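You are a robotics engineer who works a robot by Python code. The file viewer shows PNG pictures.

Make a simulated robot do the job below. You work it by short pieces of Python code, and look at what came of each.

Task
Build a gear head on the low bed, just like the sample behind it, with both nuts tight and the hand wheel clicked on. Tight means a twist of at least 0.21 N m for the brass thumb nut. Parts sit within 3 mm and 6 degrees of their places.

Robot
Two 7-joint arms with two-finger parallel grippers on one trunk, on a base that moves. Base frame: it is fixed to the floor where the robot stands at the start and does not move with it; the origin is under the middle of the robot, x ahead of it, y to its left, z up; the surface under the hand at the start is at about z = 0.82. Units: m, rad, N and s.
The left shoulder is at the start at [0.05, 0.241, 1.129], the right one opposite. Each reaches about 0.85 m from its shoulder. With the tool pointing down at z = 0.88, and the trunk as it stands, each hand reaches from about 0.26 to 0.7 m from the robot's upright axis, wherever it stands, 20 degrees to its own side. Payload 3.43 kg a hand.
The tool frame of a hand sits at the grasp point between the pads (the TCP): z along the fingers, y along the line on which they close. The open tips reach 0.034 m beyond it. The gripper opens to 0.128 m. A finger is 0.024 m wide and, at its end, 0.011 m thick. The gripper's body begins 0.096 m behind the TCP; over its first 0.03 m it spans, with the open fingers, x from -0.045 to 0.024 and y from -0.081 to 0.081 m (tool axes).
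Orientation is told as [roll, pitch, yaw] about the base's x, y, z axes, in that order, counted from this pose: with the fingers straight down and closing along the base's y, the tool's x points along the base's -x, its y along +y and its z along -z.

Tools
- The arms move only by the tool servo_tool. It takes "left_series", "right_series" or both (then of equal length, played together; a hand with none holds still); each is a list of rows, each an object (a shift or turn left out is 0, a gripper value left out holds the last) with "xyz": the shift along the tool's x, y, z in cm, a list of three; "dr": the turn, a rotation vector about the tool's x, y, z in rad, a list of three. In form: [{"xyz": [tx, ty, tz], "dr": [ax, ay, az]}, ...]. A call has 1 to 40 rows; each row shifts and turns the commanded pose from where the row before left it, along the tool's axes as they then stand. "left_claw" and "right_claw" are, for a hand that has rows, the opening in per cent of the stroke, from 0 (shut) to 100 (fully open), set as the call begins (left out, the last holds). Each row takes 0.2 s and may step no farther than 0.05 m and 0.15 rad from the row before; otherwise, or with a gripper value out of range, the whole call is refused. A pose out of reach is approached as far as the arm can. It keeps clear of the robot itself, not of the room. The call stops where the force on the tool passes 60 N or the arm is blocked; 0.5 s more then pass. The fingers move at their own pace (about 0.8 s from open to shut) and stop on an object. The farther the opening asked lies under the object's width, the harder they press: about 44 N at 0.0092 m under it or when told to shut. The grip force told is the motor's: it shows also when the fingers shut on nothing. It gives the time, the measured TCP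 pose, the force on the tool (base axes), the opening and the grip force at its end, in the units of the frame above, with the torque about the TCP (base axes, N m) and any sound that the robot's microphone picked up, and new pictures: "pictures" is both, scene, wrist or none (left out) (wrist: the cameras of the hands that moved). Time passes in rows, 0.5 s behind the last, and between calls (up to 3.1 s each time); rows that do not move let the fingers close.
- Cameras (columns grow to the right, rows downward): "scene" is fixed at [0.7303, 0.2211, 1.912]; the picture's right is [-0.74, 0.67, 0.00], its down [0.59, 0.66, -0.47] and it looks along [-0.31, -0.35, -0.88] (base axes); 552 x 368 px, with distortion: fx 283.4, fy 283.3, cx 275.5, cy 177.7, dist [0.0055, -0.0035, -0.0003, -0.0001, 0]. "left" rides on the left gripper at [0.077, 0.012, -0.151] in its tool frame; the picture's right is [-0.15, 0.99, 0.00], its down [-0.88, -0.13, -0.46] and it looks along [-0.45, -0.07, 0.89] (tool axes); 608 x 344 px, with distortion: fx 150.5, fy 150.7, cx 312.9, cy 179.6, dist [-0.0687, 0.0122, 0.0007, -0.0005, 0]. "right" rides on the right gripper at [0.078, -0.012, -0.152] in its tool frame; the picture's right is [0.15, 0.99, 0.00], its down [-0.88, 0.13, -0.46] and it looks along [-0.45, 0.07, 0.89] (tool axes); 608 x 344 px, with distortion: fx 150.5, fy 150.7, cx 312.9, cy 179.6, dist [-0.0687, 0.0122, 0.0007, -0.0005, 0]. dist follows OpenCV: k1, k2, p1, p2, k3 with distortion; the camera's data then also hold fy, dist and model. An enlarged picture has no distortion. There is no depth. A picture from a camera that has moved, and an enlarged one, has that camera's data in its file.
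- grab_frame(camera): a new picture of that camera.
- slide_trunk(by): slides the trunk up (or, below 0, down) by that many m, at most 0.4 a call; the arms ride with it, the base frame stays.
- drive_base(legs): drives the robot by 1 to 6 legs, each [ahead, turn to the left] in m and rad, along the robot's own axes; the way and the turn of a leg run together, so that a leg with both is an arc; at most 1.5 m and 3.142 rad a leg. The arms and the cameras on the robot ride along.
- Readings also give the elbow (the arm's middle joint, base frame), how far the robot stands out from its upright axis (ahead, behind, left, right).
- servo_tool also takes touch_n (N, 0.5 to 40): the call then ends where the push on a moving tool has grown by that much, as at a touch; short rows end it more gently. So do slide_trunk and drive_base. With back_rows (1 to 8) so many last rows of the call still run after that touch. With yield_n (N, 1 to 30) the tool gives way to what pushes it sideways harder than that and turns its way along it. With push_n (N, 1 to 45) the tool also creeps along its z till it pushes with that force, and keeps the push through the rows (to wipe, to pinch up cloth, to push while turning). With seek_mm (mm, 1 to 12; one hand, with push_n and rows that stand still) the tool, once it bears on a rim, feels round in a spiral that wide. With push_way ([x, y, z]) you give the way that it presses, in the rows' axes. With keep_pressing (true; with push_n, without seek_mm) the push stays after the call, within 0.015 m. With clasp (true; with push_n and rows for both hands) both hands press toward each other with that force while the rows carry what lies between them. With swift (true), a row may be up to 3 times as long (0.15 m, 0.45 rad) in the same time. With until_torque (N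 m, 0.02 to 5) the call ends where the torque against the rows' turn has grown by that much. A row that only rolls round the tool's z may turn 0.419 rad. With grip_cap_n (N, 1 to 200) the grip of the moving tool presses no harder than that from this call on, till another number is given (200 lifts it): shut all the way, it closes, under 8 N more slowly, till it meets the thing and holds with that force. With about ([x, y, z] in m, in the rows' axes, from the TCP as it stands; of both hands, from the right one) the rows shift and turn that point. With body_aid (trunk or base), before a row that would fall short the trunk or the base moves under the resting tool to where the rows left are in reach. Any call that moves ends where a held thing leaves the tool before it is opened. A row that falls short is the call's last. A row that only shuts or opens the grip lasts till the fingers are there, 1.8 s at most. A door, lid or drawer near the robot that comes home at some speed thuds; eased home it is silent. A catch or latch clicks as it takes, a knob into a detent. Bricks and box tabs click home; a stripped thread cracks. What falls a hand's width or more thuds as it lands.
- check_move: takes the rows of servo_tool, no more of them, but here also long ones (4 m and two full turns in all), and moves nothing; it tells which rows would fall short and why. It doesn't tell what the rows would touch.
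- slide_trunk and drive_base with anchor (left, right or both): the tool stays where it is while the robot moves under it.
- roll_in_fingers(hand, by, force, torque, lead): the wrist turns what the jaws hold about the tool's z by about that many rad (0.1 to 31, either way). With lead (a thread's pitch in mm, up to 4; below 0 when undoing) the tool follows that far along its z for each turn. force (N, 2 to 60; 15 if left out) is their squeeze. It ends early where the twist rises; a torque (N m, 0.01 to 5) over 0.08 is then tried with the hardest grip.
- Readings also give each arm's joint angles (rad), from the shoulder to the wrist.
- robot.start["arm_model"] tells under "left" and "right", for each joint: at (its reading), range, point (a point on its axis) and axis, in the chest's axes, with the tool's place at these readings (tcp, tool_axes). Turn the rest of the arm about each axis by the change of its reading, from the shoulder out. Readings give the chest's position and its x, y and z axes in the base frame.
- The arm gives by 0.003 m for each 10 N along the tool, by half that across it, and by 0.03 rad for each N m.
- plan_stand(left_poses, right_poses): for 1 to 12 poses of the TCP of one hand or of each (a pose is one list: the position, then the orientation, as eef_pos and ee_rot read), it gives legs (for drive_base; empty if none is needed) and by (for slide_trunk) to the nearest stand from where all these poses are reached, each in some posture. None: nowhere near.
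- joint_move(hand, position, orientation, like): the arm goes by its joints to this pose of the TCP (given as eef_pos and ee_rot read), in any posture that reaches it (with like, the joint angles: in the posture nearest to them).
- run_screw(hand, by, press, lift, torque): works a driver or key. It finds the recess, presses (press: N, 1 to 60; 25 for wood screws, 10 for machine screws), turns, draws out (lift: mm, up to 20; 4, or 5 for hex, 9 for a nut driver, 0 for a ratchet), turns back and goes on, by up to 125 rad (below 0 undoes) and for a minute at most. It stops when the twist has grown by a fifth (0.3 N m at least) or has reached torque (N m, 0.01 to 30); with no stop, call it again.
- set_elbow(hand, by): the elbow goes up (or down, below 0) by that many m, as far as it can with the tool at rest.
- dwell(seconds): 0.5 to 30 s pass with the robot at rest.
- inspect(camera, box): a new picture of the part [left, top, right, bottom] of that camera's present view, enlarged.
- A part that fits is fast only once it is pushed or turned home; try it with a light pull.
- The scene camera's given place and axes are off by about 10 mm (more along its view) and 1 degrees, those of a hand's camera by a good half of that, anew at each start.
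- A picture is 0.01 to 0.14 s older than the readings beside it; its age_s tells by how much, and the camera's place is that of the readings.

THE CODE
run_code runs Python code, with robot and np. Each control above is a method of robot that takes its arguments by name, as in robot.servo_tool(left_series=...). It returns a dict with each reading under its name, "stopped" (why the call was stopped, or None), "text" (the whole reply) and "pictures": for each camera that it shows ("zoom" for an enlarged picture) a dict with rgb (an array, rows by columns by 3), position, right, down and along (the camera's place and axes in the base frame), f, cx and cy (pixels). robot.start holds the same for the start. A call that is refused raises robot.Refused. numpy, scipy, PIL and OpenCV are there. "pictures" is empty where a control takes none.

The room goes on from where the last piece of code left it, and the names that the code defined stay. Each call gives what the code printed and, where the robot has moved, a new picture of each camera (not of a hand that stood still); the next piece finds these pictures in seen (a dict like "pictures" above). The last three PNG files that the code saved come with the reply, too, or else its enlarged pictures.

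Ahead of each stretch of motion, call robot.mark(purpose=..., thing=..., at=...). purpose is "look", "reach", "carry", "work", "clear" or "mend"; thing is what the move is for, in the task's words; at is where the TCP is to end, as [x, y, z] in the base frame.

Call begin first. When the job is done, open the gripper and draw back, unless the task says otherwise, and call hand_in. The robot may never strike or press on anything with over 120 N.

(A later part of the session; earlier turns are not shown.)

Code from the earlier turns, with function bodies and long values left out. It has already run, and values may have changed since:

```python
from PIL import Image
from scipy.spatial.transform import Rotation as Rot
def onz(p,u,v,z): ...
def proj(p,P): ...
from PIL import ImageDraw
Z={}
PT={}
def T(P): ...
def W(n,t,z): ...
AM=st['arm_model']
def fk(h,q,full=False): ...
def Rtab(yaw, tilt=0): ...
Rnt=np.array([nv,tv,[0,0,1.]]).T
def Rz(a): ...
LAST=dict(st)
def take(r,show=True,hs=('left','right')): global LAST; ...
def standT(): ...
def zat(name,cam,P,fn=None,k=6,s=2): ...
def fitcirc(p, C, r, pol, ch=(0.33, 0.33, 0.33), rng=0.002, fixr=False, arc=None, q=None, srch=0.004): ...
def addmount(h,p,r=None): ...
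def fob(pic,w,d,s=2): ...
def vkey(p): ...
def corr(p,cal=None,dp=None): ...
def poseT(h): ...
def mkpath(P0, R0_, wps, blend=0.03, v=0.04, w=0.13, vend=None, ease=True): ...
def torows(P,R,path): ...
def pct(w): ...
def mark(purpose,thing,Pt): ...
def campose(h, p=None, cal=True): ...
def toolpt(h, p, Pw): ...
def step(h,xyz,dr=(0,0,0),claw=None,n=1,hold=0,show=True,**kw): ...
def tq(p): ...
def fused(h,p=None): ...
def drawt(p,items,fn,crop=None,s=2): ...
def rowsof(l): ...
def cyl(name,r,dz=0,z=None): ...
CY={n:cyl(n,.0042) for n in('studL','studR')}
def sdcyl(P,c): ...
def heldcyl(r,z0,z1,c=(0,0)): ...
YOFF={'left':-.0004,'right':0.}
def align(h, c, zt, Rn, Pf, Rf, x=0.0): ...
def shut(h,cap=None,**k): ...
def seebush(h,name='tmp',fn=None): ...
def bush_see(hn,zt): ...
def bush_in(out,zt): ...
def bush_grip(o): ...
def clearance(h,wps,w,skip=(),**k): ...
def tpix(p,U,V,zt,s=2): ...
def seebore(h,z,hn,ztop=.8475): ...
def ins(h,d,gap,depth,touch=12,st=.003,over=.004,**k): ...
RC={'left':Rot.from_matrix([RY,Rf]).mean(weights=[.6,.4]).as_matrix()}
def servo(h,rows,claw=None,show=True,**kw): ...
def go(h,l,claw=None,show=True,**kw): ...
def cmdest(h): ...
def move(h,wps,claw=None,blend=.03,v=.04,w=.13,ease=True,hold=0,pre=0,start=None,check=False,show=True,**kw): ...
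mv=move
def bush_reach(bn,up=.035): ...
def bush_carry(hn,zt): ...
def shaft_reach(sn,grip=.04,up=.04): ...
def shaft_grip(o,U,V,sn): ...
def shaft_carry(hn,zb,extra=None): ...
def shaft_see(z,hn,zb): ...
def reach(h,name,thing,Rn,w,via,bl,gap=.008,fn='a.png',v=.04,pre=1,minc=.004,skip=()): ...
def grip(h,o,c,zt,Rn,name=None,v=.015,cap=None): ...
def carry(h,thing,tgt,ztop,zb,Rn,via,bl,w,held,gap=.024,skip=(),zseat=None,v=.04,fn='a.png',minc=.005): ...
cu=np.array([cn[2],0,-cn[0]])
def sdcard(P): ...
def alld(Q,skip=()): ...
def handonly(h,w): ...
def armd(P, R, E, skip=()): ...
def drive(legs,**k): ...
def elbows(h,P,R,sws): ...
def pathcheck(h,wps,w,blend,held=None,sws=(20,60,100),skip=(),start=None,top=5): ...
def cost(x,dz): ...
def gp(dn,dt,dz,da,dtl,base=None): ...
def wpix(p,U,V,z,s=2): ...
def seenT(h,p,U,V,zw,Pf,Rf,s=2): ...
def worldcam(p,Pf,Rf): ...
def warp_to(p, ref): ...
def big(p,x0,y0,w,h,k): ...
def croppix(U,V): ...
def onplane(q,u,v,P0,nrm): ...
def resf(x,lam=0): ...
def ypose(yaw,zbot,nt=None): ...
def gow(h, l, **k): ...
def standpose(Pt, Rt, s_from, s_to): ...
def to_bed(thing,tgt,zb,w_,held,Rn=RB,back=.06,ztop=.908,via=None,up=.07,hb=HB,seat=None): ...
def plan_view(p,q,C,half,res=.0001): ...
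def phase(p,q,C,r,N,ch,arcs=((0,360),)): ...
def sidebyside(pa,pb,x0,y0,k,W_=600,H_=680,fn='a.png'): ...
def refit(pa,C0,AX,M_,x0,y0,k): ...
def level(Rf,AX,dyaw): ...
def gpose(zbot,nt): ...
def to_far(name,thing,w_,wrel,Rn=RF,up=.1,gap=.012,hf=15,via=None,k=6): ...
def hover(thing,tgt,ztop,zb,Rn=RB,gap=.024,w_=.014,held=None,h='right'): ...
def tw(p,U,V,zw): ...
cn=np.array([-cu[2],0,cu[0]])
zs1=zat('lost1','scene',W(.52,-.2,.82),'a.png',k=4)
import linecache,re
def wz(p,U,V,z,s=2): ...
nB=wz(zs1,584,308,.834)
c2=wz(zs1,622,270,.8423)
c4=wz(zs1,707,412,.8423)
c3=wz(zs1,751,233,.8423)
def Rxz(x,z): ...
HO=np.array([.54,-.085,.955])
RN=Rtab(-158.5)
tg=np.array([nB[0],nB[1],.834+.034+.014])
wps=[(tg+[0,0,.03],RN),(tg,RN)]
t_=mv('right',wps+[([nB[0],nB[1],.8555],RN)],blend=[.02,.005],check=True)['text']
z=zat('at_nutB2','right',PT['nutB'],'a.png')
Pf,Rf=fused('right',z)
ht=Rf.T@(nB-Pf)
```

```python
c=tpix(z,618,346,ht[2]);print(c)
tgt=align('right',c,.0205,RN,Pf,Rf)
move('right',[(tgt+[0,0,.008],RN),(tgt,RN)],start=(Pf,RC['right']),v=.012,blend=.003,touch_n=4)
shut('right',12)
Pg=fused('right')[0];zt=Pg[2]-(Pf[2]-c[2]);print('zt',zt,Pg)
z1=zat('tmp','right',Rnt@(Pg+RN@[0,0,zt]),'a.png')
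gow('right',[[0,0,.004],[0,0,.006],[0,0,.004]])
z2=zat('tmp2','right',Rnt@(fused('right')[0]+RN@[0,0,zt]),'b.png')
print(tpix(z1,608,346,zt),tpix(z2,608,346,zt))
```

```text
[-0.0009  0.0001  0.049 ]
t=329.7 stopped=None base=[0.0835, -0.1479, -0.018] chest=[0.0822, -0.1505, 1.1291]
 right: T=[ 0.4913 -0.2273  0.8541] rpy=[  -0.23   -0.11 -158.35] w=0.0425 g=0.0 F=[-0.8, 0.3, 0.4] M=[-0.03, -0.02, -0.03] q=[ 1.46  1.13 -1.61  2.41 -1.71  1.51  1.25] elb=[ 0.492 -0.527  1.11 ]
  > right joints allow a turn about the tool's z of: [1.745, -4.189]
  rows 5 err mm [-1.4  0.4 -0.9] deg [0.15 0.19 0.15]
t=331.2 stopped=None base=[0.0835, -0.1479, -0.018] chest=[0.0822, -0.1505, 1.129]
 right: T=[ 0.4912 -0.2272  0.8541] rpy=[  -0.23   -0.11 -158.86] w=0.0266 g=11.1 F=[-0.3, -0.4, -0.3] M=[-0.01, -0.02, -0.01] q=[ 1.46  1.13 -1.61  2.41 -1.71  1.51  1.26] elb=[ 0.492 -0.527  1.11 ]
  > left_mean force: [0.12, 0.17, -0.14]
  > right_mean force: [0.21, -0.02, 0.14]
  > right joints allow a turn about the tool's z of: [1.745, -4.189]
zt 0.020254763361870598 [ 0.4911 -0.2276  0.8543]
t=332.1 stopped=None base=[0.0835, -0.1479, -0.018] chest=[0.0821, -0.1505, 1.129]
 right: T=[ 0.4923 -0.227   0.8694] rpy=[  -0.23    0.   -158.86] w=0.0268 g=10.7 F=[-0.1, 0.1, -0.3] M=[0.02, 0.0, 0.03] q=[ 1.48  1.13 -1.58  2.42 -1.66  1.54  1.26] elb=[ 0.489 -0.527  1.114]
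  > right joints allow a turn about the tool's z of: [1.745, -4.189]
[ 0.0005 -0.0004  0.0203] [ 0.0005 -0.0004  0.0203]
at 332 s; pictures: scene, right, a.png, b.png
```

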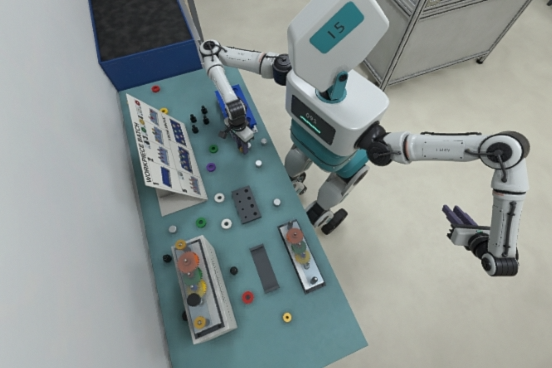

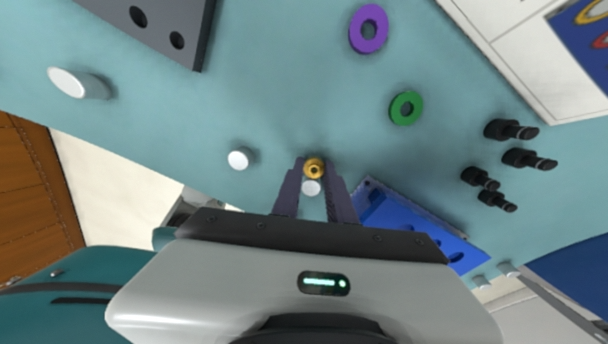

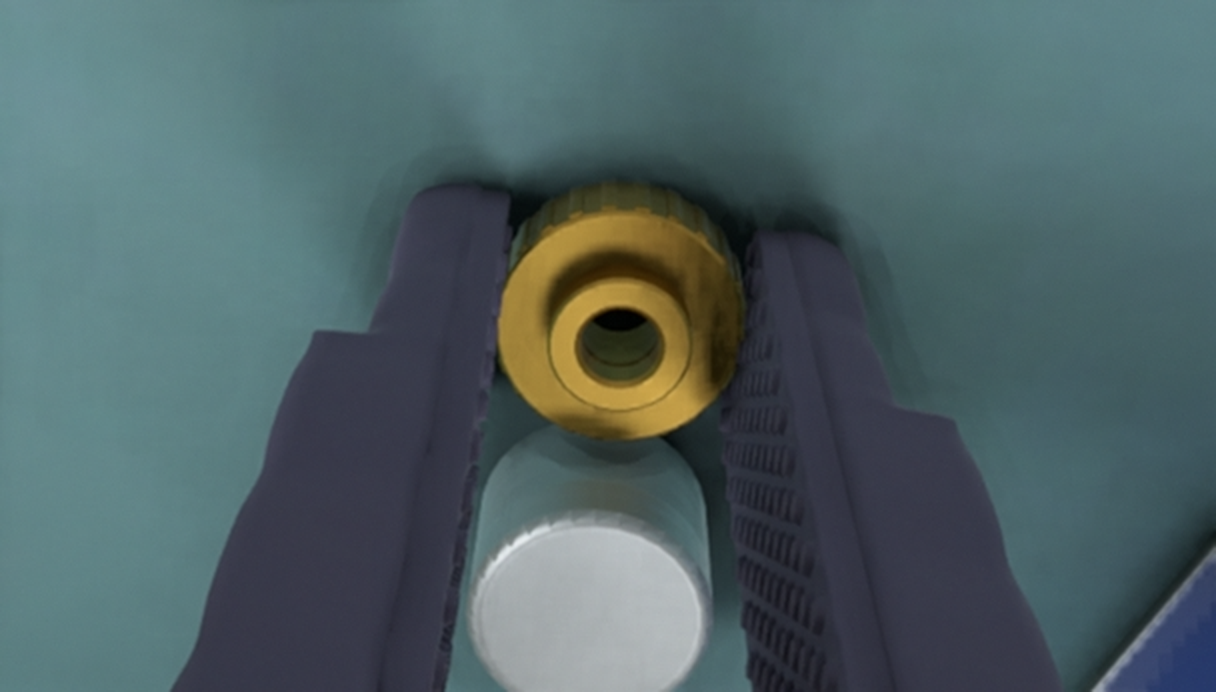

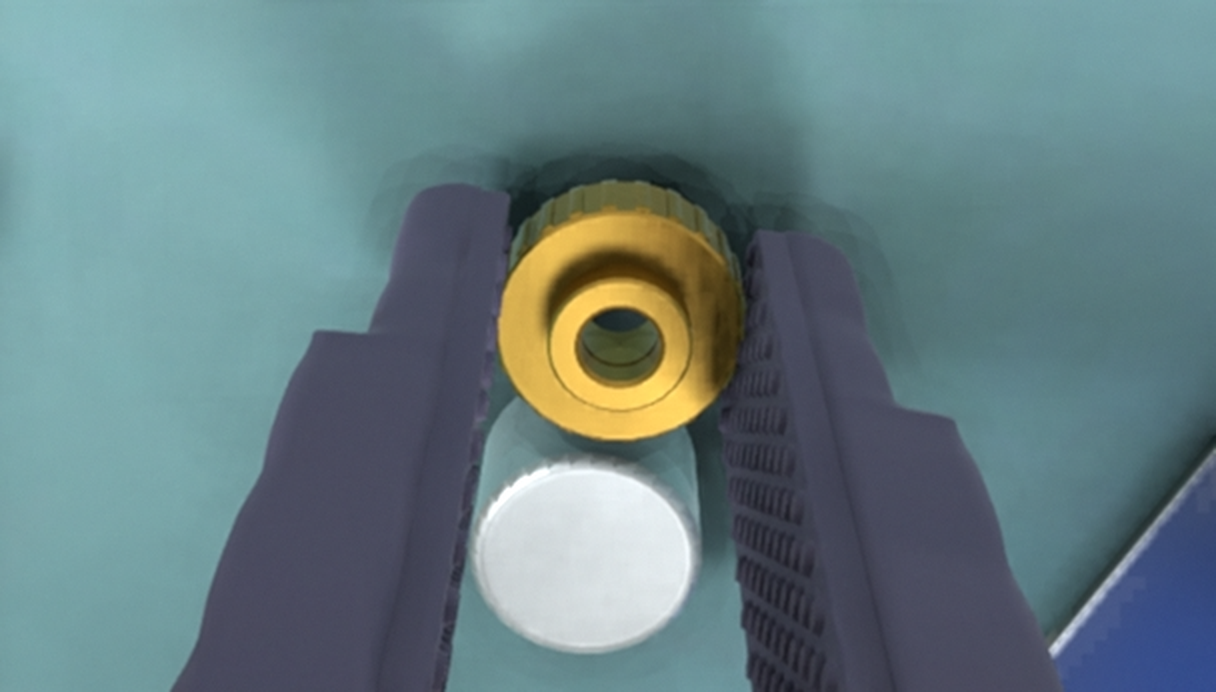

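```python
def sheet(names,fn):
    ims=[Image.fromarray(Z[n]['rgb']).resize((608,346)) for n in names]
    S=Image.new('RGB',(608*2,346*((len(ims)+1)//2)))
    for i,(im,n) in enumerate(zip(ims,names)):
        ImageDraw.Draw(im).text((5,5),n,fill=(255,0,255));S.paste(im,(608*(i%2),346*(i//2)))
    S.save(fn)
sheet(['y1z','y2','y3','y4','y5','y6'],'a.png');sheet(['r13','r14','r15','r16','o1','o2'],'b.png')
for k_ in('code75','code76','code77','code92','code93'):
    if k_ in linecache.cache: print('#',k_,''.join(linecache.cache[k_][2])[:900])
```

```text
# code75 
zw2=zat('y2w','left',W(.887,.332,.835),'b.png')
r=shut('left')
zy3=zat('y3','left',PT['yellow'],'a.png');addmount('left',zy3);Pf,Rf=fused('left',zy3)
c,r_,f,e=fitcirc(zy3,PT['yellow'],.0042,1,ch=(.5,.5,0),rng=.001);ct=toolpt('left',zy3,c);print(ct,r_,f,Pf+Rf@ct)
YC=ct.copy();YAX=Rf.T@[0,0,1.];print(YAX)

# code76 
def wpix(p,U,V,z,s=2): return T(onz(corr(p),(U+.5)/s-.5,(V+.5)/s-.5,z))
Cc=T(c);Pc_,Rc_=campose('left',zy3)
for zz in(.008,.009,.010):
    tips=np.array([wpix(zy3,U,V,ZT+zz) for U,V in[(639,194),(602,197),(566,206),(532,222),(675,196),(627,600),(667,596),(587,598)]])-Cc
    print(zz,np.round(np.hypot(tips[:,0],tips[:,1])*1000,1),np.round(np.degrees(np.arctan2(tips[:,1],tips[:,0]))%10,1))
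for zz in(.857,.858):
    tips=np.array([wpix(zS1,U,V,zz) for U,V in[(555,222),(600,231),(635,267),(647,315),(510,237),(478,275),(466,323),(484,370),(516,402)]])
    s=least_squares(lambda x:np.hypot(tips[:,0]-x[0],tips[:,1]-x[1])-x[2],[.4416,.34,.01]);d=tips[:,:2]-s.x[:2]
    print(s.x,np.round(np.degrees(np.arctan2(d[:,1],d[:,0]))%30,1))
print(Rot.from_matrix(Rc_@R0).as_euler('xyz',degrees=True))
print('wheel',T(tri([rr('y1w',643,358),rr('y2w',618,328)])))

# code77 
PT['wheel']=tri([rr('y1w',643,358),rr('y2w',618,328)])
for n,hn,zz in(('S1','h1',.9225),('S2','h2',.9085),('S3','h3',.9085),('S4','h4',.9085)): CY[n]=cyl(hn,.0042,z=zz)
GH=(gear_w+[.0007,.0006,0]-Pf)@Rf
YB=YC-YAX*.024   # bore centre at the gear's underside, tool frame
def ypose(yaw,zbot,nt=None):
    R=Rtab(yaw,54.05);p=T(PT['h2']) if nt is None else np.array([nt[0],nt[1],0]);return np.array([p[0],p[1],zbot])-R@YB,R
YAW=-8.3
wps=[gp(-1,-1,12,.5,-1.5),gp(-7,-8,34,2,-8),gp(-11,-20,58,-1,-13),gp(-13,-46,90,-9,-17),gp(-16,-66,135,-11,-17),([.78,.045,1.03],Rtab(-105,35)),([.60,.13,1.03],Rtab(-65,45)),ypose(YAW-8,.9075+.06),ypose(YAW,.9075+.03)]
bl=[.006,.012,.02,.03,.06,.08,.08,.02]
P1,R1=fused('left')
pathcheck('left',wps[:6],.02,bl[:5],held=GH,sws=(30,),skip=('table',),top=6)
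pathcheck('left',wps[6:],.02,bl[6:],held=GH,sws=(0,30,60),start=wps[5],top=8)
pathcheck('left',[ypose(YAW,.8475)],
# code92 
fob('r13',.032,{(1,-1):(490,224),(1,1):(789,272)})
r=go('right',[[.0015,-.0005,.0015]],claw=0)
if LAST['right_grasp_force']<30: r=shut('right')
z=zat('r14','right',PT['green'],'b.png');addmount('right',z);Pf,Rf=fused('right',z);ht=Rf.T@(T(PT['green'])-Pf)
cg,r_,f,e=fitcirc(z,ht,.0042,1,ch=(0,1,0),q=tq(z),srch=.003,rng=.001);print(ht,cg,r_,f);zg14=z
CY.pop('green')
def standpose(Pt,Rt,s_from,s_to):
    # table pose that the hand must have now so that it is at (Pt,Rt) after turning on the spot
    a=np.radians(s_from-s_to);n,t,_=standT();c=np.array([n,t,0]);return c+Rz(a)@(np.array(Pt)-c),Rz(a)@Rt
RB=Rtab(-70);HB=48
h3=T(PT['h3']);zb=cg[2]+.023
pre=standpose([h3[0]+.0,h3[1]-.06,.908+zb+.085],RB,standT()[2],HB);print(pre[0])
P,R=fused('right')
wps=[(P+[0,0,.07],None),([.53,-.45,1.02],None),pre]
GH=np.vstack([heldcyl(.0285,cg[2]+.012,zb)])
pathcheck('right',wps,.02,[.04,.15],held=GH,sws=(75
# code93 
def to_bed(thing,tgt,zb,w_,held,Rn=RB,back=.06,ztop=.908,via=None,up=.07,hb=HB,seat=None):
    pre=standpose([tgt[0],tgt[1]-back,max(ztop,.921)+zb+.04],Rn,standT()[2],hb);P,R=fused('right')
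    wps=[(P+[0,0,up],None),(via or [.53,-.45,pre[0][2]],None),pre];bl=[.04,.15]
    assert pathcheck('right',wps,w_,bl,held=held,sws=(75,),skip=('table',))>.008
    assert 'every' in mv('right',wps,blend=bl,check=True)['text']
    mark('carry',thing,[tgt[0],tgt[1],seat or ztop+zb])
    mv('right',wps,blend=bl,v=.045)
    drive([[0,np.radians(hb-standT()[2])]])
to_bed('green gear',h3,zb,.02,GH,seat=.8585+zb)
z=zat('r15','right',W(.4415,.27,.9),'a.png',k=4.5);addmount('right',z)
at 332 s; pictures: a.png, b.png
```

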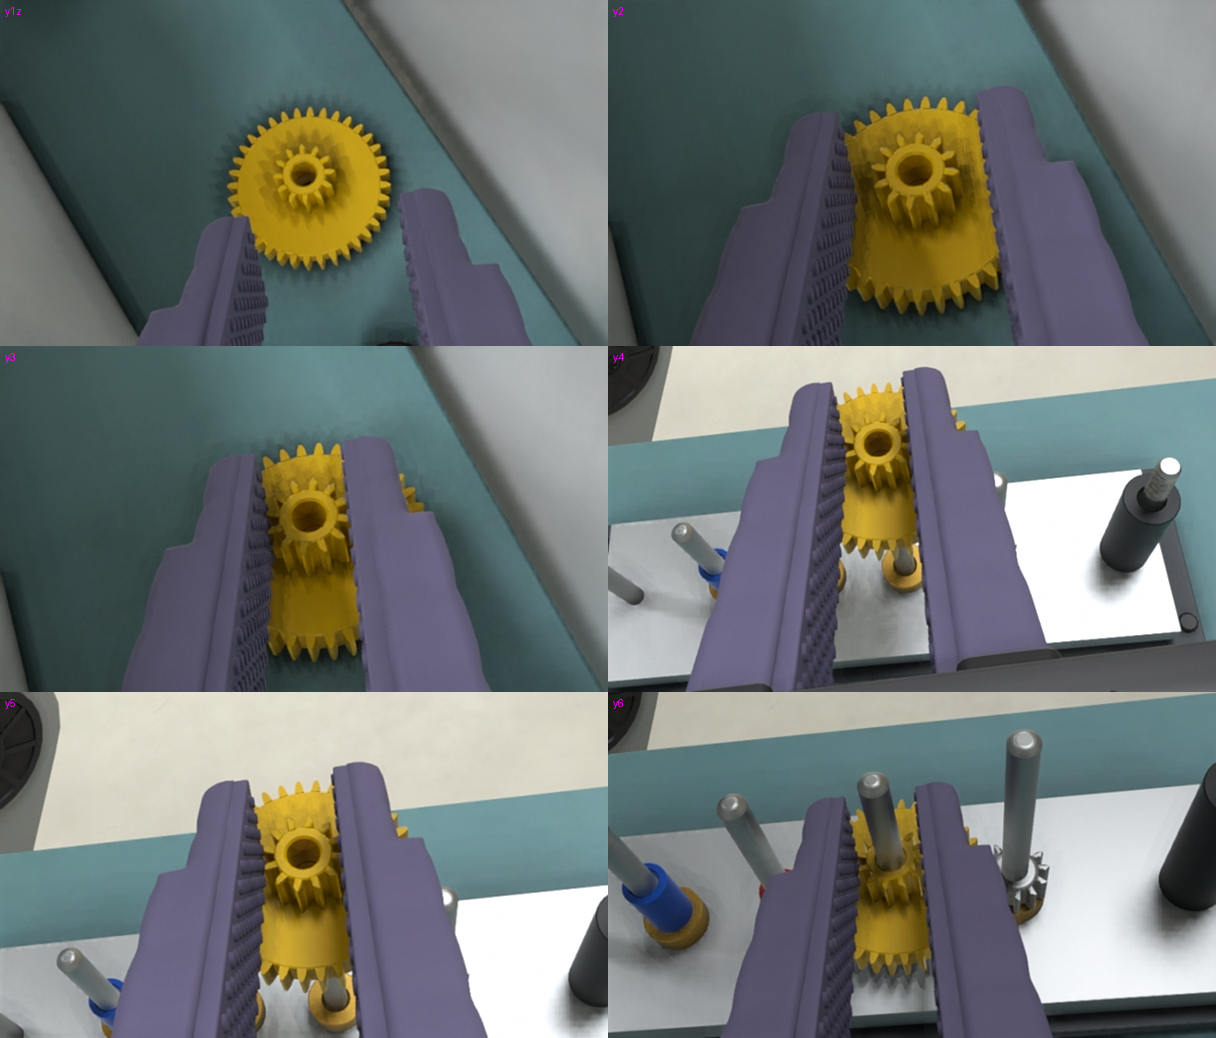

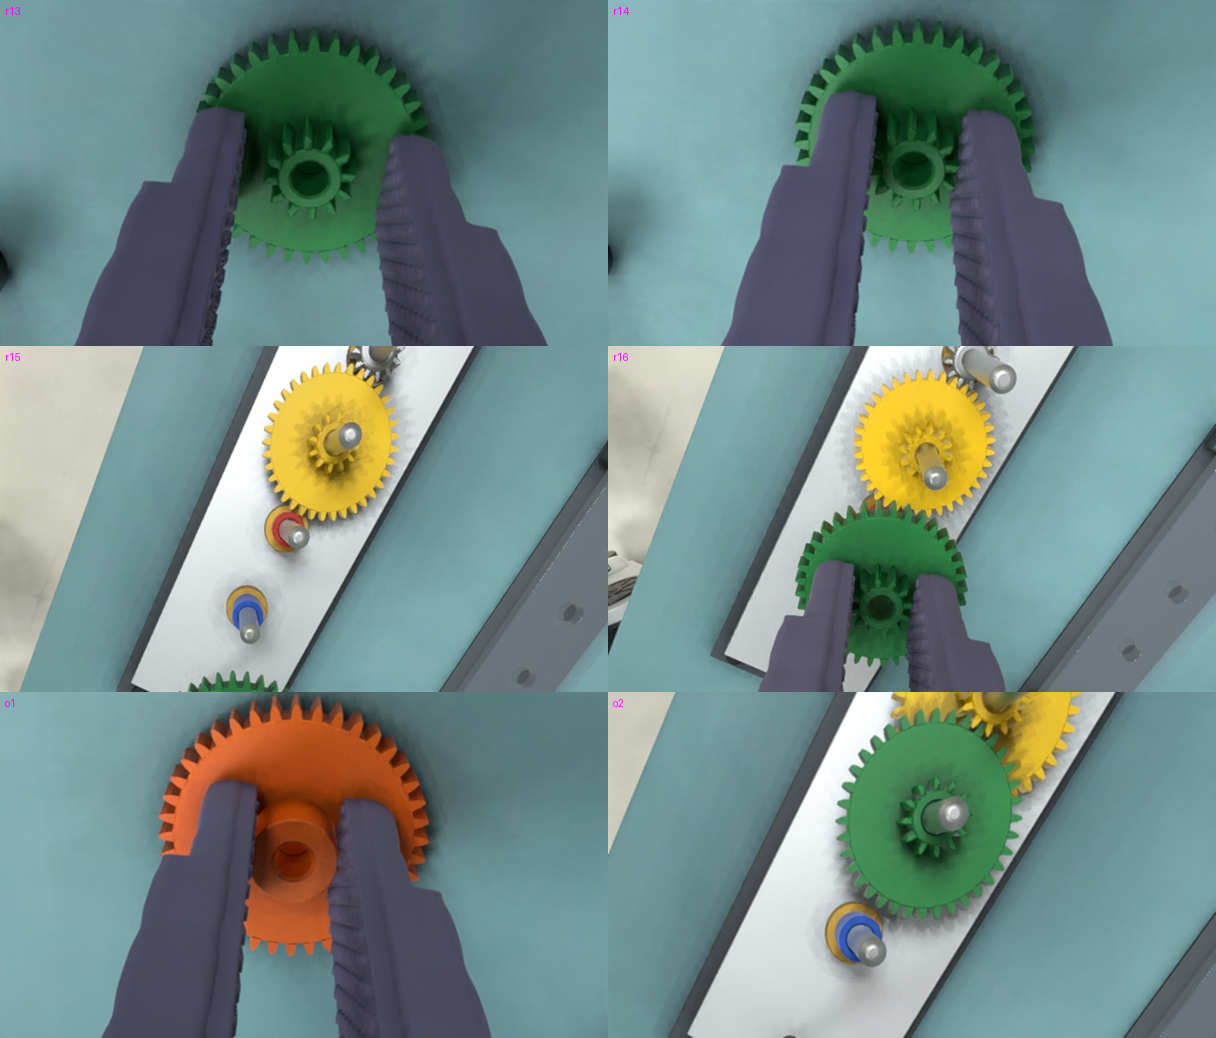

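```python
CY.pop('nutB',None)
def nutpic(h,fn=None,zc=.025):
    P,R=poseT(h);z=zat('nut_'+h,h,Rnt@(P+R@[0,0,zc]),fn);addmount(h,z);return z
zn0=nutpic('right')
RH=Rxz([1,0,0],[0,1,0]);PH=np.array([.54,-.115,.955])
P,R=fused('right')
Rm=R@Rot.from_rotvec(Rot.from_matrix(R.T@RH).as_rotvec()*.4).as_matrix()
wps=[(P+[0.002,0.002,.03],None),([.515,-.18,.935],Rm)]
assert pathcheck('right',wps+[(PH,RH)],.027,[.02,.03],sws=(60,90),skip=('table',))>.008
t_=mv('right',wps+[(PH,RH)],blend=[.02,.03],check=True,v=.02,w=.1)['text'];print(t_);assert 'every' in t_
mark('mend','brass thumb nut',PH)
r=mv('right',wps,blend=[.02],v=.018,w=.1)
zn1=nutpic('right','a.png')
def ctr(z,zc,r):
    c_,r_,f_,e_=fitcirc(z,[0,0,zc],r,1,ch=(.6,.4,0),q=tq(z),srch=.005,rng=.001);return np.round(c_*1000,2),round(r_*1000,2),f_
print(ctr(zn0,zt,.0046),ctr(zn1,zt,.0046))
```

```text
[('C2', 6.0, 0), ('fix_arm90', 38.1, 40), ('fixbase', 39.8, 0), ('fix_arm60', 46.0, 39), ('fix', 48.2, 36)] of 41
Traceback (most recent call last):
  File "code137", line 9, in <module>
    assert pathcheck('right',wps+[(PH,RH)],.027,[.02,.03],sws=(60,90),skip=('table',))>.008
           ^^^^^^^^^^^^^^^^^^^^^^^^^^^^^^^^^^^^^^^^^^^^^^^^^^^^^^^^^^^^^^^^^^^^^^^^^^^^^^^^
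AssertionError
at 332 s; pictures: 902_zoom.png
```

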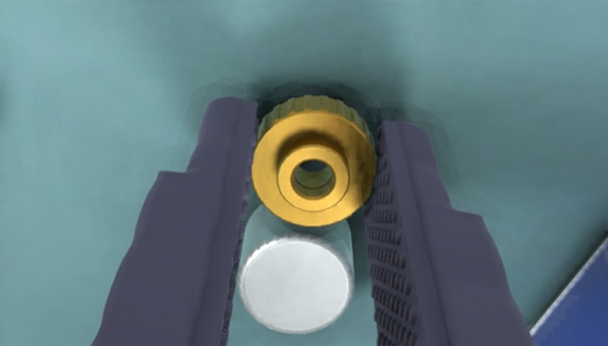

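```python
t_=mv('right',wps+[(PH,RH)],blend=[.02,.03],check=True,v=.02,w=.1)['text'];print(t_);assert 'every' in t_
mark('mend','brass thumb nut',PH)
r=mv('right',wps,blend=[.02],v=.018,w=.1)
zn1=nutpic('right','a.png')
def ctr(z,zc,r):
    c_,r_,f_,e_=fitcirc(z,[0,0,zc],r,1,ch=(.6,.4,0),q=tq(z),srch=.005,rng=.001);return np.round(c_*1000,2),round(r_*1000,2),f_
print(ctr(zn0,zt,.0046),ctr(zn1,zt,.0046))
```

```text
every row is in reach
t=334.4 stopped=None base=[0.0835, -0.1479, -0.018] chest=[0.0822, -0.1505, 1.129]
 right: T=[ 0.5134 -0.1806  0.9322] rpy=[ -35.87    4.41 -167.07] w=0.0268 g=10.5 F=[0.0, -0.2, -1.2] M=[0.01, -0.01, 0.01] q=[ 1.42  1.47 -1.44  2.35 -1.27  1.02  0.87] elb=[ 0.41  -0.597  1.123]
  > right joints allow a turn about the tool's z of: [2.094, -3.84]
  rows 9 err mm [-1.2 -1.5 -2.9] deg [-0.15 -0.29  0.08]
(array([ 0.49,  0.89, 20.25]), np.float64(4.91), np.float64(1.0)) (array([ 0.54,  0.92, 20.25]), np.float64(4.96), np.float64(1.0))
at 334 s; pictures: scene, right, a.png
```

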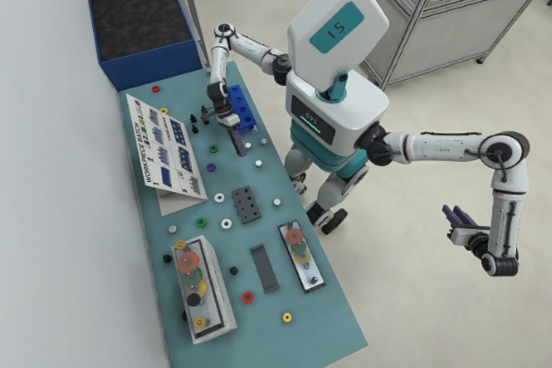

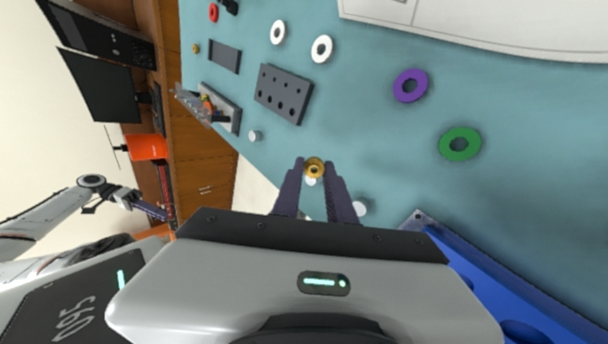

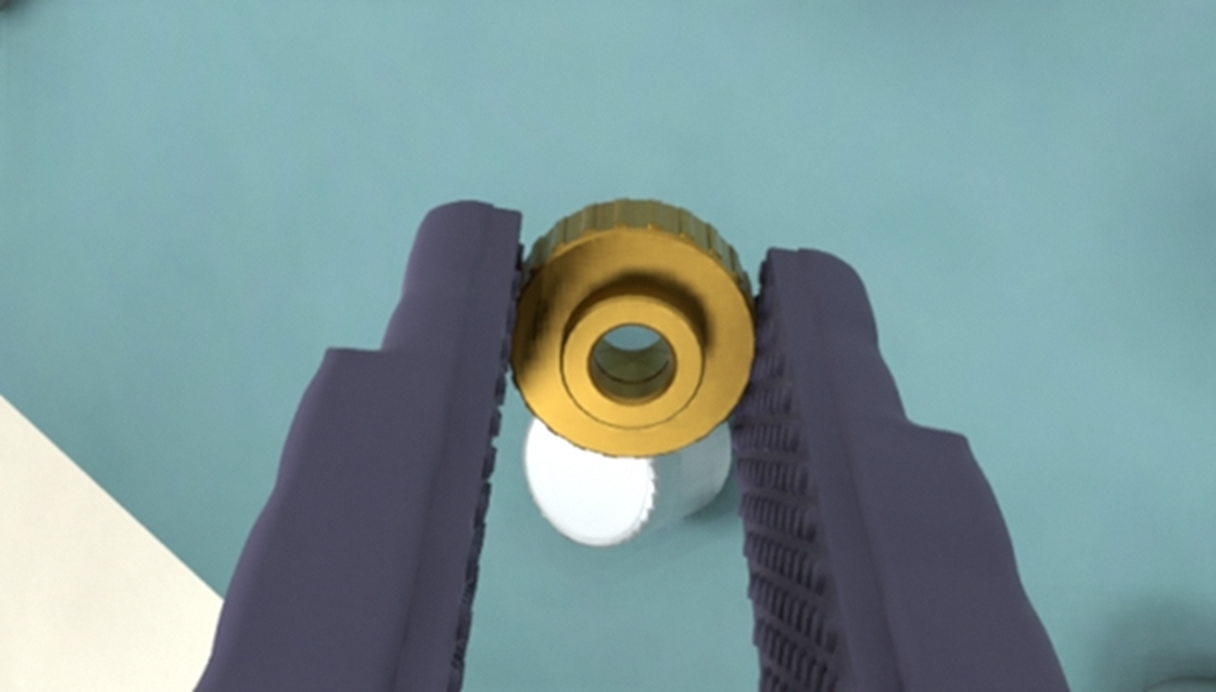

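```python
print(AM['left']['range'])
def fkT(h,q):
    P,R,pts,ax=fk(h,q,True);n,t,hd=standT();Rb=Rz(np.radians(hd));c=np.array([n,t,LAST['chest position'][2]])
    return Rb@P+c,Rb@R,np.array(pts)@Rb.T+c
q0=np.array(LAST['left_joint angles']);print(fkT('left',q0)[0],poseT('left')[0])
RL=Rxz([0,0,1],[0,-1,0])
for Pp,Rr in[([.45,.10,1.08],Rxz([0,0,1],[.3,-1,-.1])),([.50,.06,1.02],Rxz([0,0,1],[.15,-1,0])),([.54,0,.96],RL)]:
    es=[e for e in elbows('left',np.array(Pp),Rr,(60,75,90)) if e[1][5]>0]
    for e in es:
        print(Pp,e[0],np.round(e[1],2))
    q1=es[len(es)//2][1];H=handonly('left',.042)
    for s in np.linspace(0,1,9):
        P_,R_,pts=fkT('left',q0+(q1-q0)*s);d=alld(P_+H@R_.T);k_=min(d,key=d.get)
        print('   ',np.round(P_,2),np.round(R_[:,2],2),k_,round(d[k_],3))
```

```text
[[-1.15192, 2.96706], [-0.40143, 2.56563], [-2.56563, 2.56563], [0.03491, 2.51327], [-2.86234, 2.86234], [-2.00713, 2.00713], [-3.00197, 3.00197]]
[-0.0643  0.3916  1.0073] [-0.0658  0.3882  1.0056]
[0.45, 0.1, 1.08] 60 [-0.76  2.13  0.48  2.08  0.51  0.88 -2.14]
[0.45, 0.1, 1.08] 75 [ 2.07  1.19 -2.24  2.08  0.19  0.8  -1.85]
[0.45, 0.1, 1.08] 75 [-1.07  1.95  0.9   2.08  0.19  0.8  -1.85]
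[0.45, 0.1, 1.08] 90 [ 1.44  1.26 -1.51  2.08 -0.16  0.8  -1.53]
    [-0.06  0.39  1.01] [-0.36 -0.72 -0.59] table 0.388
    [-0.03  0.49  0.96] [-0.58 -0.28 -0.76] table 0.334
    [0.08 0.58 0.92] [-0.48  0.18 -0.86] table 0.246
    [0.24 0.61 0.89] [-0.1   0.44 -0.89] table 0.098
    [0.4  0.55 0.89] [ 0.37  0.39 -0.84] table 0.023
    [0.52 0.43 0.92] [ 0.73  0.07 -0.68] cover2 0.029
    [0.56 0.29 0.98] [ 0.82 -0.37 -0.44] S1 0.053
    [0.53 0.17 1.04] [ 0.64 -0.74 -0.2 ] S1 0.103
    [0.45 0.1  1.08] [ 0.29 -0.95 -0.1 ] studR 0.126
[0.5, 0.06, 1.02] 60 [ 1.86  0.79 -2.33  1.78  0.53  1.01 -2.27]
[0.5, 0.06, 1.02] 75 [ 1.61  0.9  -1.97  1.78  0.23  0.93 -2.03]
[0.5, 0.06, 1.02] 90 [ 1.28  0.93 -1.54  1.78 -0.08  0.91 -1.78]
    [-0.06  0.39  1.01] [-0.36 -0.72 -0.59] table 0.388
    [-0.06  0.45  0.89] [-0.41 -0.48 -0.78] table 0.343
    [0.01 0.5  0.79] [-0.3  -0.18 -0.94] table 0.271
    [0.14 0.54 0.73] [-0.01  0.07 -1.  ] table 0.162
    [0.31 0.53 0.72] [ 0.41  0.17 -0.89] table -0.006
    [0.47 0.46 0.79] [ 0.78  0.02 -0.62] table -0.08
    [0.57 0.33 0.88] [ 0.9  -0.34 -0.27] TL -0.01
    [0.58 0.18 0.98] [ 0.66 -0.75 -0.02] S1 0.024
    [0.5  0.06 1.02] [ 0.15 -0.99  0.  ] studR 0.056
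[0.54, 0, 0.96] 60 [ 1.61  0.48 -2.21  1.44  0.49  1.12 -2.26]
[0.54, 0, 0.96] 75 [ 1.44  0.56 -1.93  1.44  0.2   1.06 -2.07]
[0.54, 0, 0.96] 90 [ 1.24  0.6  -1.62  1.44 -0.09  1.05 -1.87]
    [-0.06  0.39  1.01] [-0.36 -0.72 -0.59] table 0.388
    [-0.06  0.46  0.88] [-0.41 -0.47 -0.78] table 0.336
    [0.01 0.52 0.76] [-0.31 -0.17 -0.94] table 0.257
    [0.15 0.56 0.69] [-0.01  0.09 -1.  ] table 0.144
    [0.34 0.54 0.68] [ 0.42  0.16 -0.89] table -0.035
    [0.52 0.45 0.73] [ 0.78 -0.02 -0.62] table -0.135
    [0.62 0.29 0.83] [ 0.87 -0.41 -0.27] table -0.035
    [0.62 0.12 0.92] [ 0.58 -0.82 -0.02] cover2 0.015
    [ 0.54 -0.    0.96] [-0. -1.  0.] cover2 0.044
at 334 s; pictures: none, as the robot has not moved
```

```python
PL=np.array([.54,-.02,.955])
def tryp(wps,bl):
    t_=mv('left',wps,blend=bl,check=True,v=.045,w=.14)['text'];n_=len(mkpath(*fused('left'),wps,bl,.045,.14))
    print(n_,t_[:330]);pathcheck('left',wps,.042,bl,sws=(60,90))
tryp([([.25,.25,1.05],None),([.48,.08,1.02],RL),(PL,RL)],[.15,.06])
q1=np.array([1.44,.9,-1.7,1.8,.1,.9,-1.9])
for q in([.8,2.1,-1.4,1.8,1.3,-.9,-1.],[1.1,1.8,-1.5,1.85,.6,0,-1.5],q1):
    P_,R_,_=fkT('left',q);print(np.round(P_,3),np.round(R_[:,2],2),np.round(R_[:,0],2))
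```

```text
19 every row is in reach
[('NOIK', -1000.0, 0), ('S3_arm90', 35.3, 95), ('cover2_arm90', 36.2, 95), ('S4_arm90', 39.3, 95), ('studR', 40.4, 88)] of 96
[0.065 0.641 0.86 ] [-0.13  0.42 -0.9 ] [-0.78  0.51  0.36]
[0.419 0.567 0.944] [ 0.88  0.26 -0.39] [0.12 0.69 0.72]
[0.499 0.044 1.047] [ 0.12 -0.99  0.05] [-0.03  0.05  1.  ]
at 334 s; pictures: scene
```

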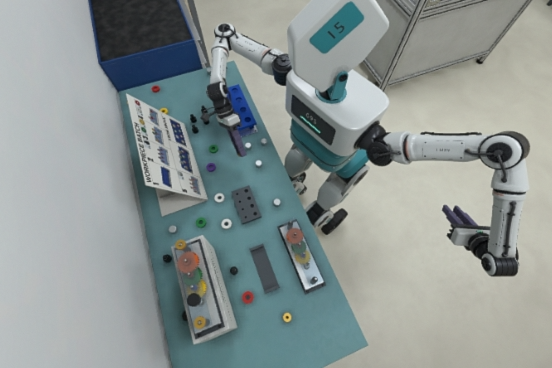

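```python
def both(wl,bl_,wr,br,vl=.04,wl_=.13,vr=.02,wr_=.1,lclaw=None,rclaw=None,check=False,**kw):
    z0=dict(xyz=[0,0,0],dr=[0,0,0]);S={}
    for h,wp,b_,v,w in(('left',wl,bl_,vl,wl_),('right',wr,br,vr,wr_)):
        P,R=cmdest(h);S[h]=torows(P,R,mkpath(P,R,wp,b_,v,w))
    n=max(len(s) for s in S.values());a={h+'_series':s+[z0]*(n-len(s)) for h,s in S.items()}
    if check: return robot.check_move(**a)['text']
    if lclaw is not None: a['left_claw']=float(lclaw)
    if rclaw is not None: a['right_claw']=float(rclaw)
    r=take(robot.servo_tool(**a,**kw))
    for h in S:
        R=RC[h];Rm=fused(h)[1]
        for x in S[h]: R=R@Rot.from_rotvec(x['dr']).as_matrix()
        RC[h]=Rm if r['stopped'] else Rot.from_matrix([R,Rm]).mean(weights=[.6,.4]).as_matrix()
    return r
PH=np.array([.54,-.115,.965])
wl=[([.25,.25,1.05],None),([.49,.075,1.02],RL)];wr=[(PH,RH)]
t_=both(wl,[.15],wr,[],check=True);print(t_);assert 'short' not in t_
mark('mend','brass thumb nut',[.54,-.05,.965])
r=both(wl,[.15],wr,[],vl=.045,lclaw=pct(.042))
zn1=nutpic('right','a.png');print(ctr(zn1,zt,.0046))
```

```text
every row is in reach
t=338.2 stopped=None base=[0.0835, -0.1479, -0.018] chest=[0.0825, -0.1514, 1.1255]
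 left: T=[0.4909 0.0744 1.0181] rpy=[-24.98  89.9   64.93] w=0.0418 g=0.1 F=[-0.3, -0.6, 0.1] M=[0.02, -0.01, 0.02] q=[ 0.78  0.71 -0.75  1.64  2.5  -1.31  1.81] elb=[0.203 0.378 0.961]
 right: T=[ 0.5392 -0.1141  0.967 ] rpy=[-89.78   0.11 179.81] w=0.0268 g=10.7 F=[0.2, 0.1, 0.0] M=[-0.02, 0.01, -0.03] q=[ 0.98  1.43 -1.53  2.15  0.31  0.57 -0.8 ] elb=[ 0.413 -0.587  1.091]
  > left joints allow a turn about the tool's z of: [5.236, -1.396]
  > right joints allow a turn about the tool's z of: [4.014, -2.269]
(array([ 0.69,  1.41, 20.25]), np.float64(4.55), np.float64(0.875))
at 338 s; pictures: scene, right, left, a.png
```

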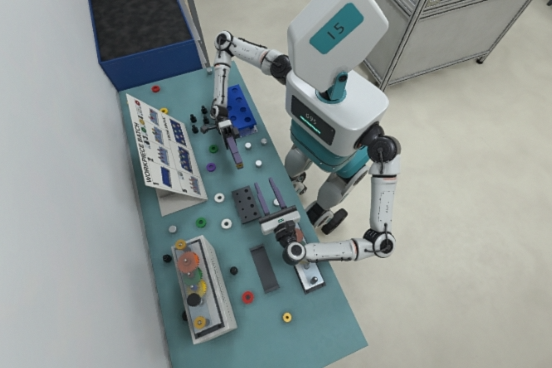

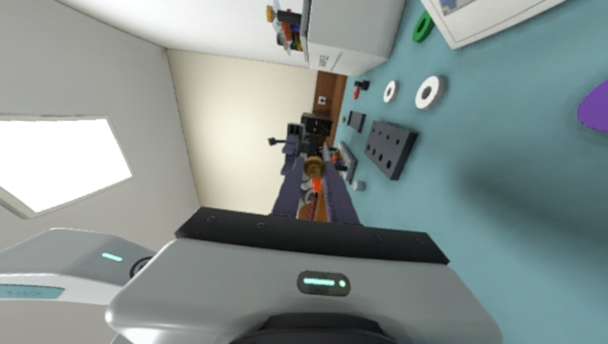

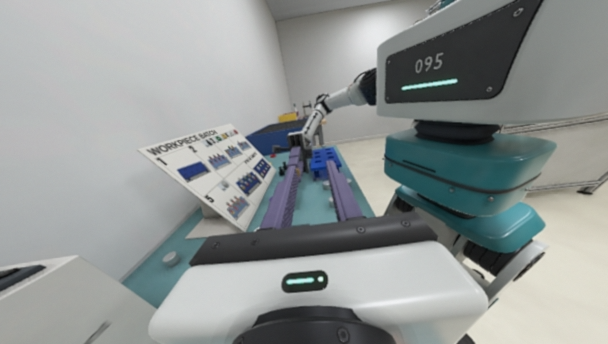

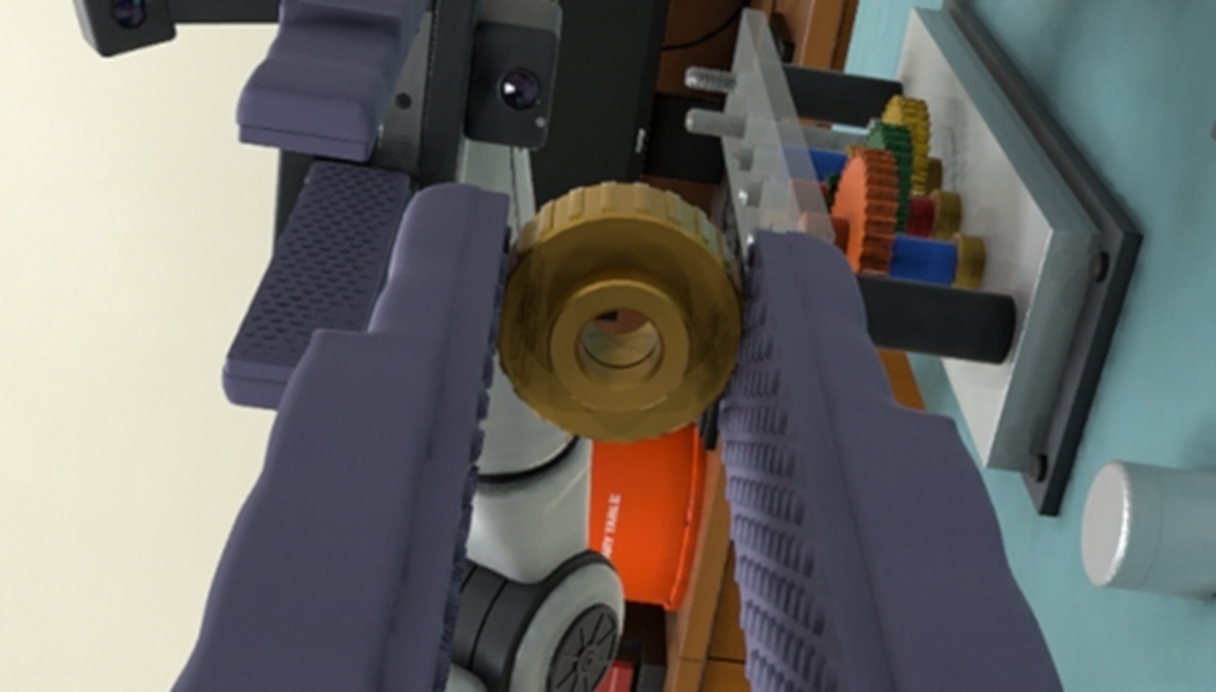

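```python
PH=np.array([.54,-.115,1.015]);PL=np.array([.5406,-.0337,1.0142])
wl=[(PL+[0,.03,0],RL),(PL,RL)];wr=[(PH,RH)]
print(pathcheck('left',wl,.042,[.02],sws=(110,125)))
t_=both(wl,[.02],wr,[],check=True);print(t_);assert 'short' not in t_
r=both(wl,[.02],wr,[],vl=.025,vr=.02)
zr=nutpic('right','a.png');print(ctr(zr,zt,.0046))
zl=nutpic('left','b.png',zc=.046)
PfR,RfR=fused('right',zr);PfL,RfL=fused('left',zl)
hn=RfL.T@(PfR+RfR@[.0006,.0009,zt+.015]-PfL);print('nut face in left tool',hn,(proj(tq(zl),hn)+.5)*2-.5,'axis',RfL.T@RfR[:,2])
```

```text
[('S3_arm125', 40.5, 15), ('cover2_arm125', 42.5, 15), ('S1_arm125', 43.2, 3), ('S4_arm125', 44.4, 15), ('S2_arm125', 45.7, 9)] of 16
0.04054236977433969
every row is in reach
t=340.2 stopped=None base=[0.0835, -0.1479, -0.018] chest=[0.0828, -0.1499, 1.1252]
 left: T=[ 0.5392 -0.0301  1.0165] rpy=[-16.67  89.84  73.53] w=0.0418 g=0.1 F=[0.7, 0.0, -0.3] M=[0.0, 0.03, -0.01] q=[ 0.88  0.46 -0.91  1.56  2.38 -1.11  1.86] elb=[0.27  0.325 0.955]
 right: T=[ 0.5393 -0.1143  1.015 ] rpy=[-90.07   0.23 179.93] w=0.0268 g=10.4 F=[0.9, -0.8, -0.9] M=[-0.02, 0.01, -0.03] q=[ 1.08  1.5  -1.48  2.24  0.26  0.53 -0.61] elb=[ 0.4   -0.602  1.105]
  > left joints allow a turn about the tool's z of: [5.061, -1.396]
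  > right joints allow a turn about the tool's z of: [3.665, -2.443]
(array([ 0.84,  1.18, 20.25]), np.float64(4.59), np.float64(0.8194444444444444))
nut face in left tool [-0.0019 -0.0011  0.0496] [601.1882 350.612 ] axis [-0.0021 -0.0059 -1.    ]
at 340 s; pictures: scene, right, left, a.png, b.png
```

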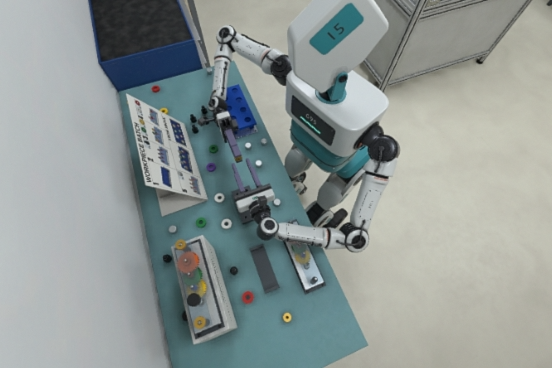

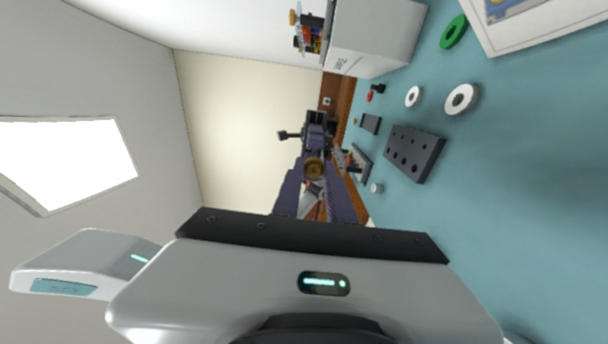

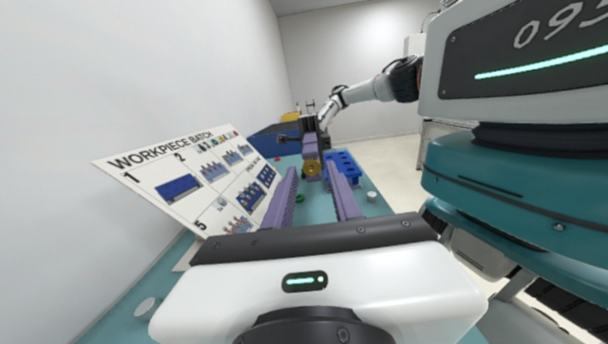

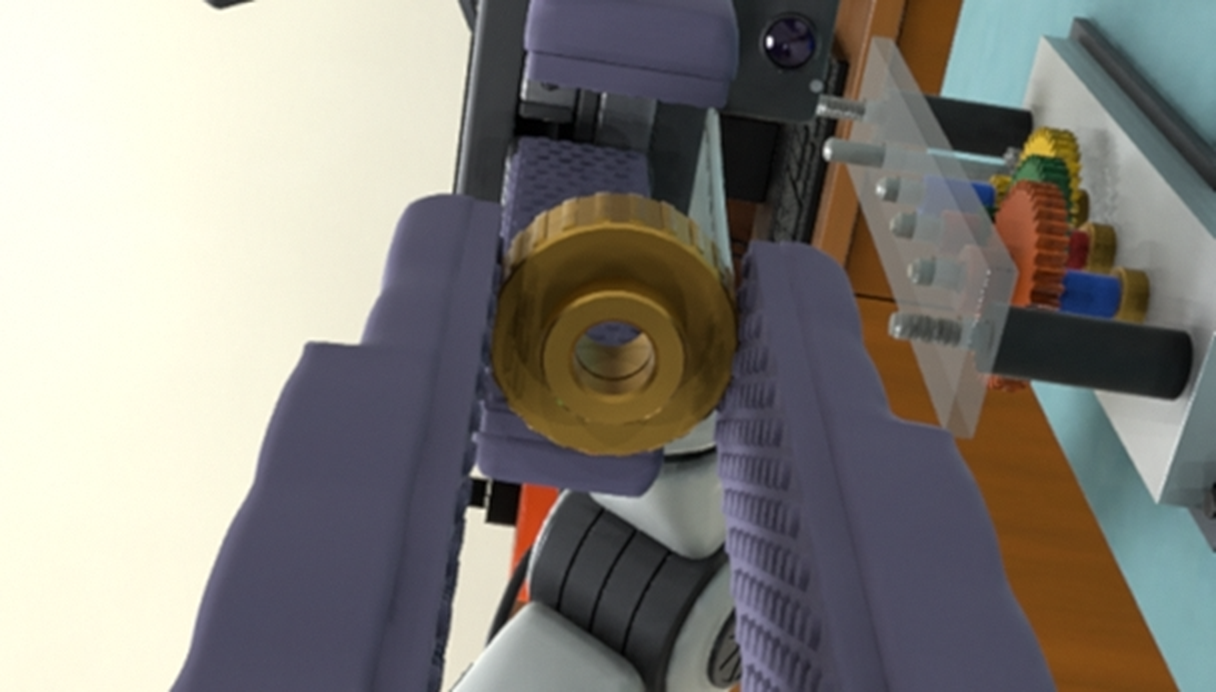

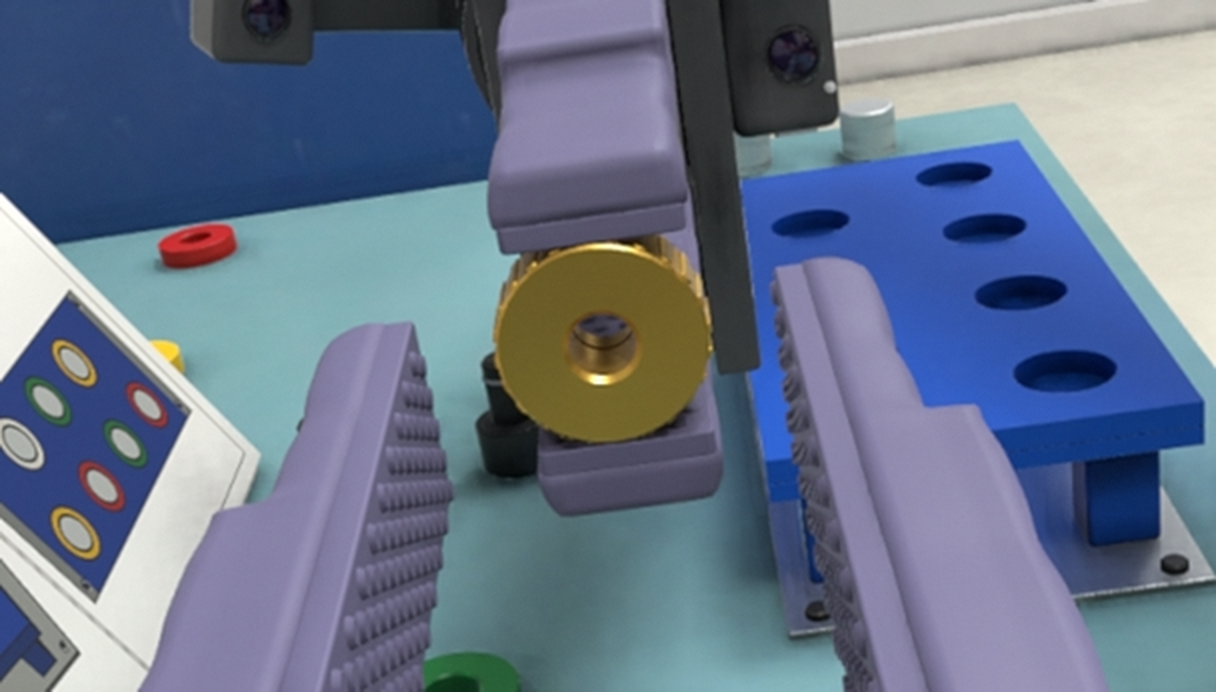

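```python
c=tpix(zl,603,346,hn[2]);print(c,np.linalg.norm(tpix(zl,495,346,hn[2])-tpix(zl,712,340,hn[2])))
zth=zat('thread','right',W(.442,.183,.912),'c.png',k=16)
d=c-[0,YOFF['left'],.0222]
r=go('left',[[d[0]*.7,d[1]*.7,d[2]*.25],[d[0]*.3,d[1]*.3,d[2]*.35],[0,0,d[2]*.27],[0,0,d[2]*.13]],touch_n=3)
zl=nutpic('left','b.png',zc=.022);zr=nutpic('right','a.png')
PfR,RfR=fused('right',zr);PfL,RfL=fused('left',zl)
hn=RfL.T@(PfR+RfR@[.0006,.0009,zt+.015]-PfL);print(hn)
print(fitcirc(zl,hn,.0141,-1,ch=(1,0,-1),q=tq(zl),srch=.003,rng=.001))
```

```text
[-0.0013 -0.0007  0.0496] 0.028034261004389726
t=341.7 stopped=None base=[0.0835, -0.1479, -0.018] chest=[0.0828, -0.15, 1.1252]
 left: T=[ 0.5423 -0.0599  1.016 ] rpy=[-24.24  89.78  65.96] w=0.0418 g=0.0 F=[-0.3, 0.7, 1.0] M=[0.05, -0.02, -0.01] q=[ 0.89  0.4  -0.94  1.57  2.34 -1.06  1.87] elb=[0.279 0.312 0.952]
  > left joints allow a turn about the tool's z of: [5.061, -1.396]
[-0.0013  0.0011  0.0206]
(array([-0.0001,  0.0019,  0.0206]), np.float64(0.014009931618318124), np.float64(0.9444444444444444), np.float64(0.00011108068517200241))
at 342 s; pictures: scene, left, c.png, b.png, a.png
```

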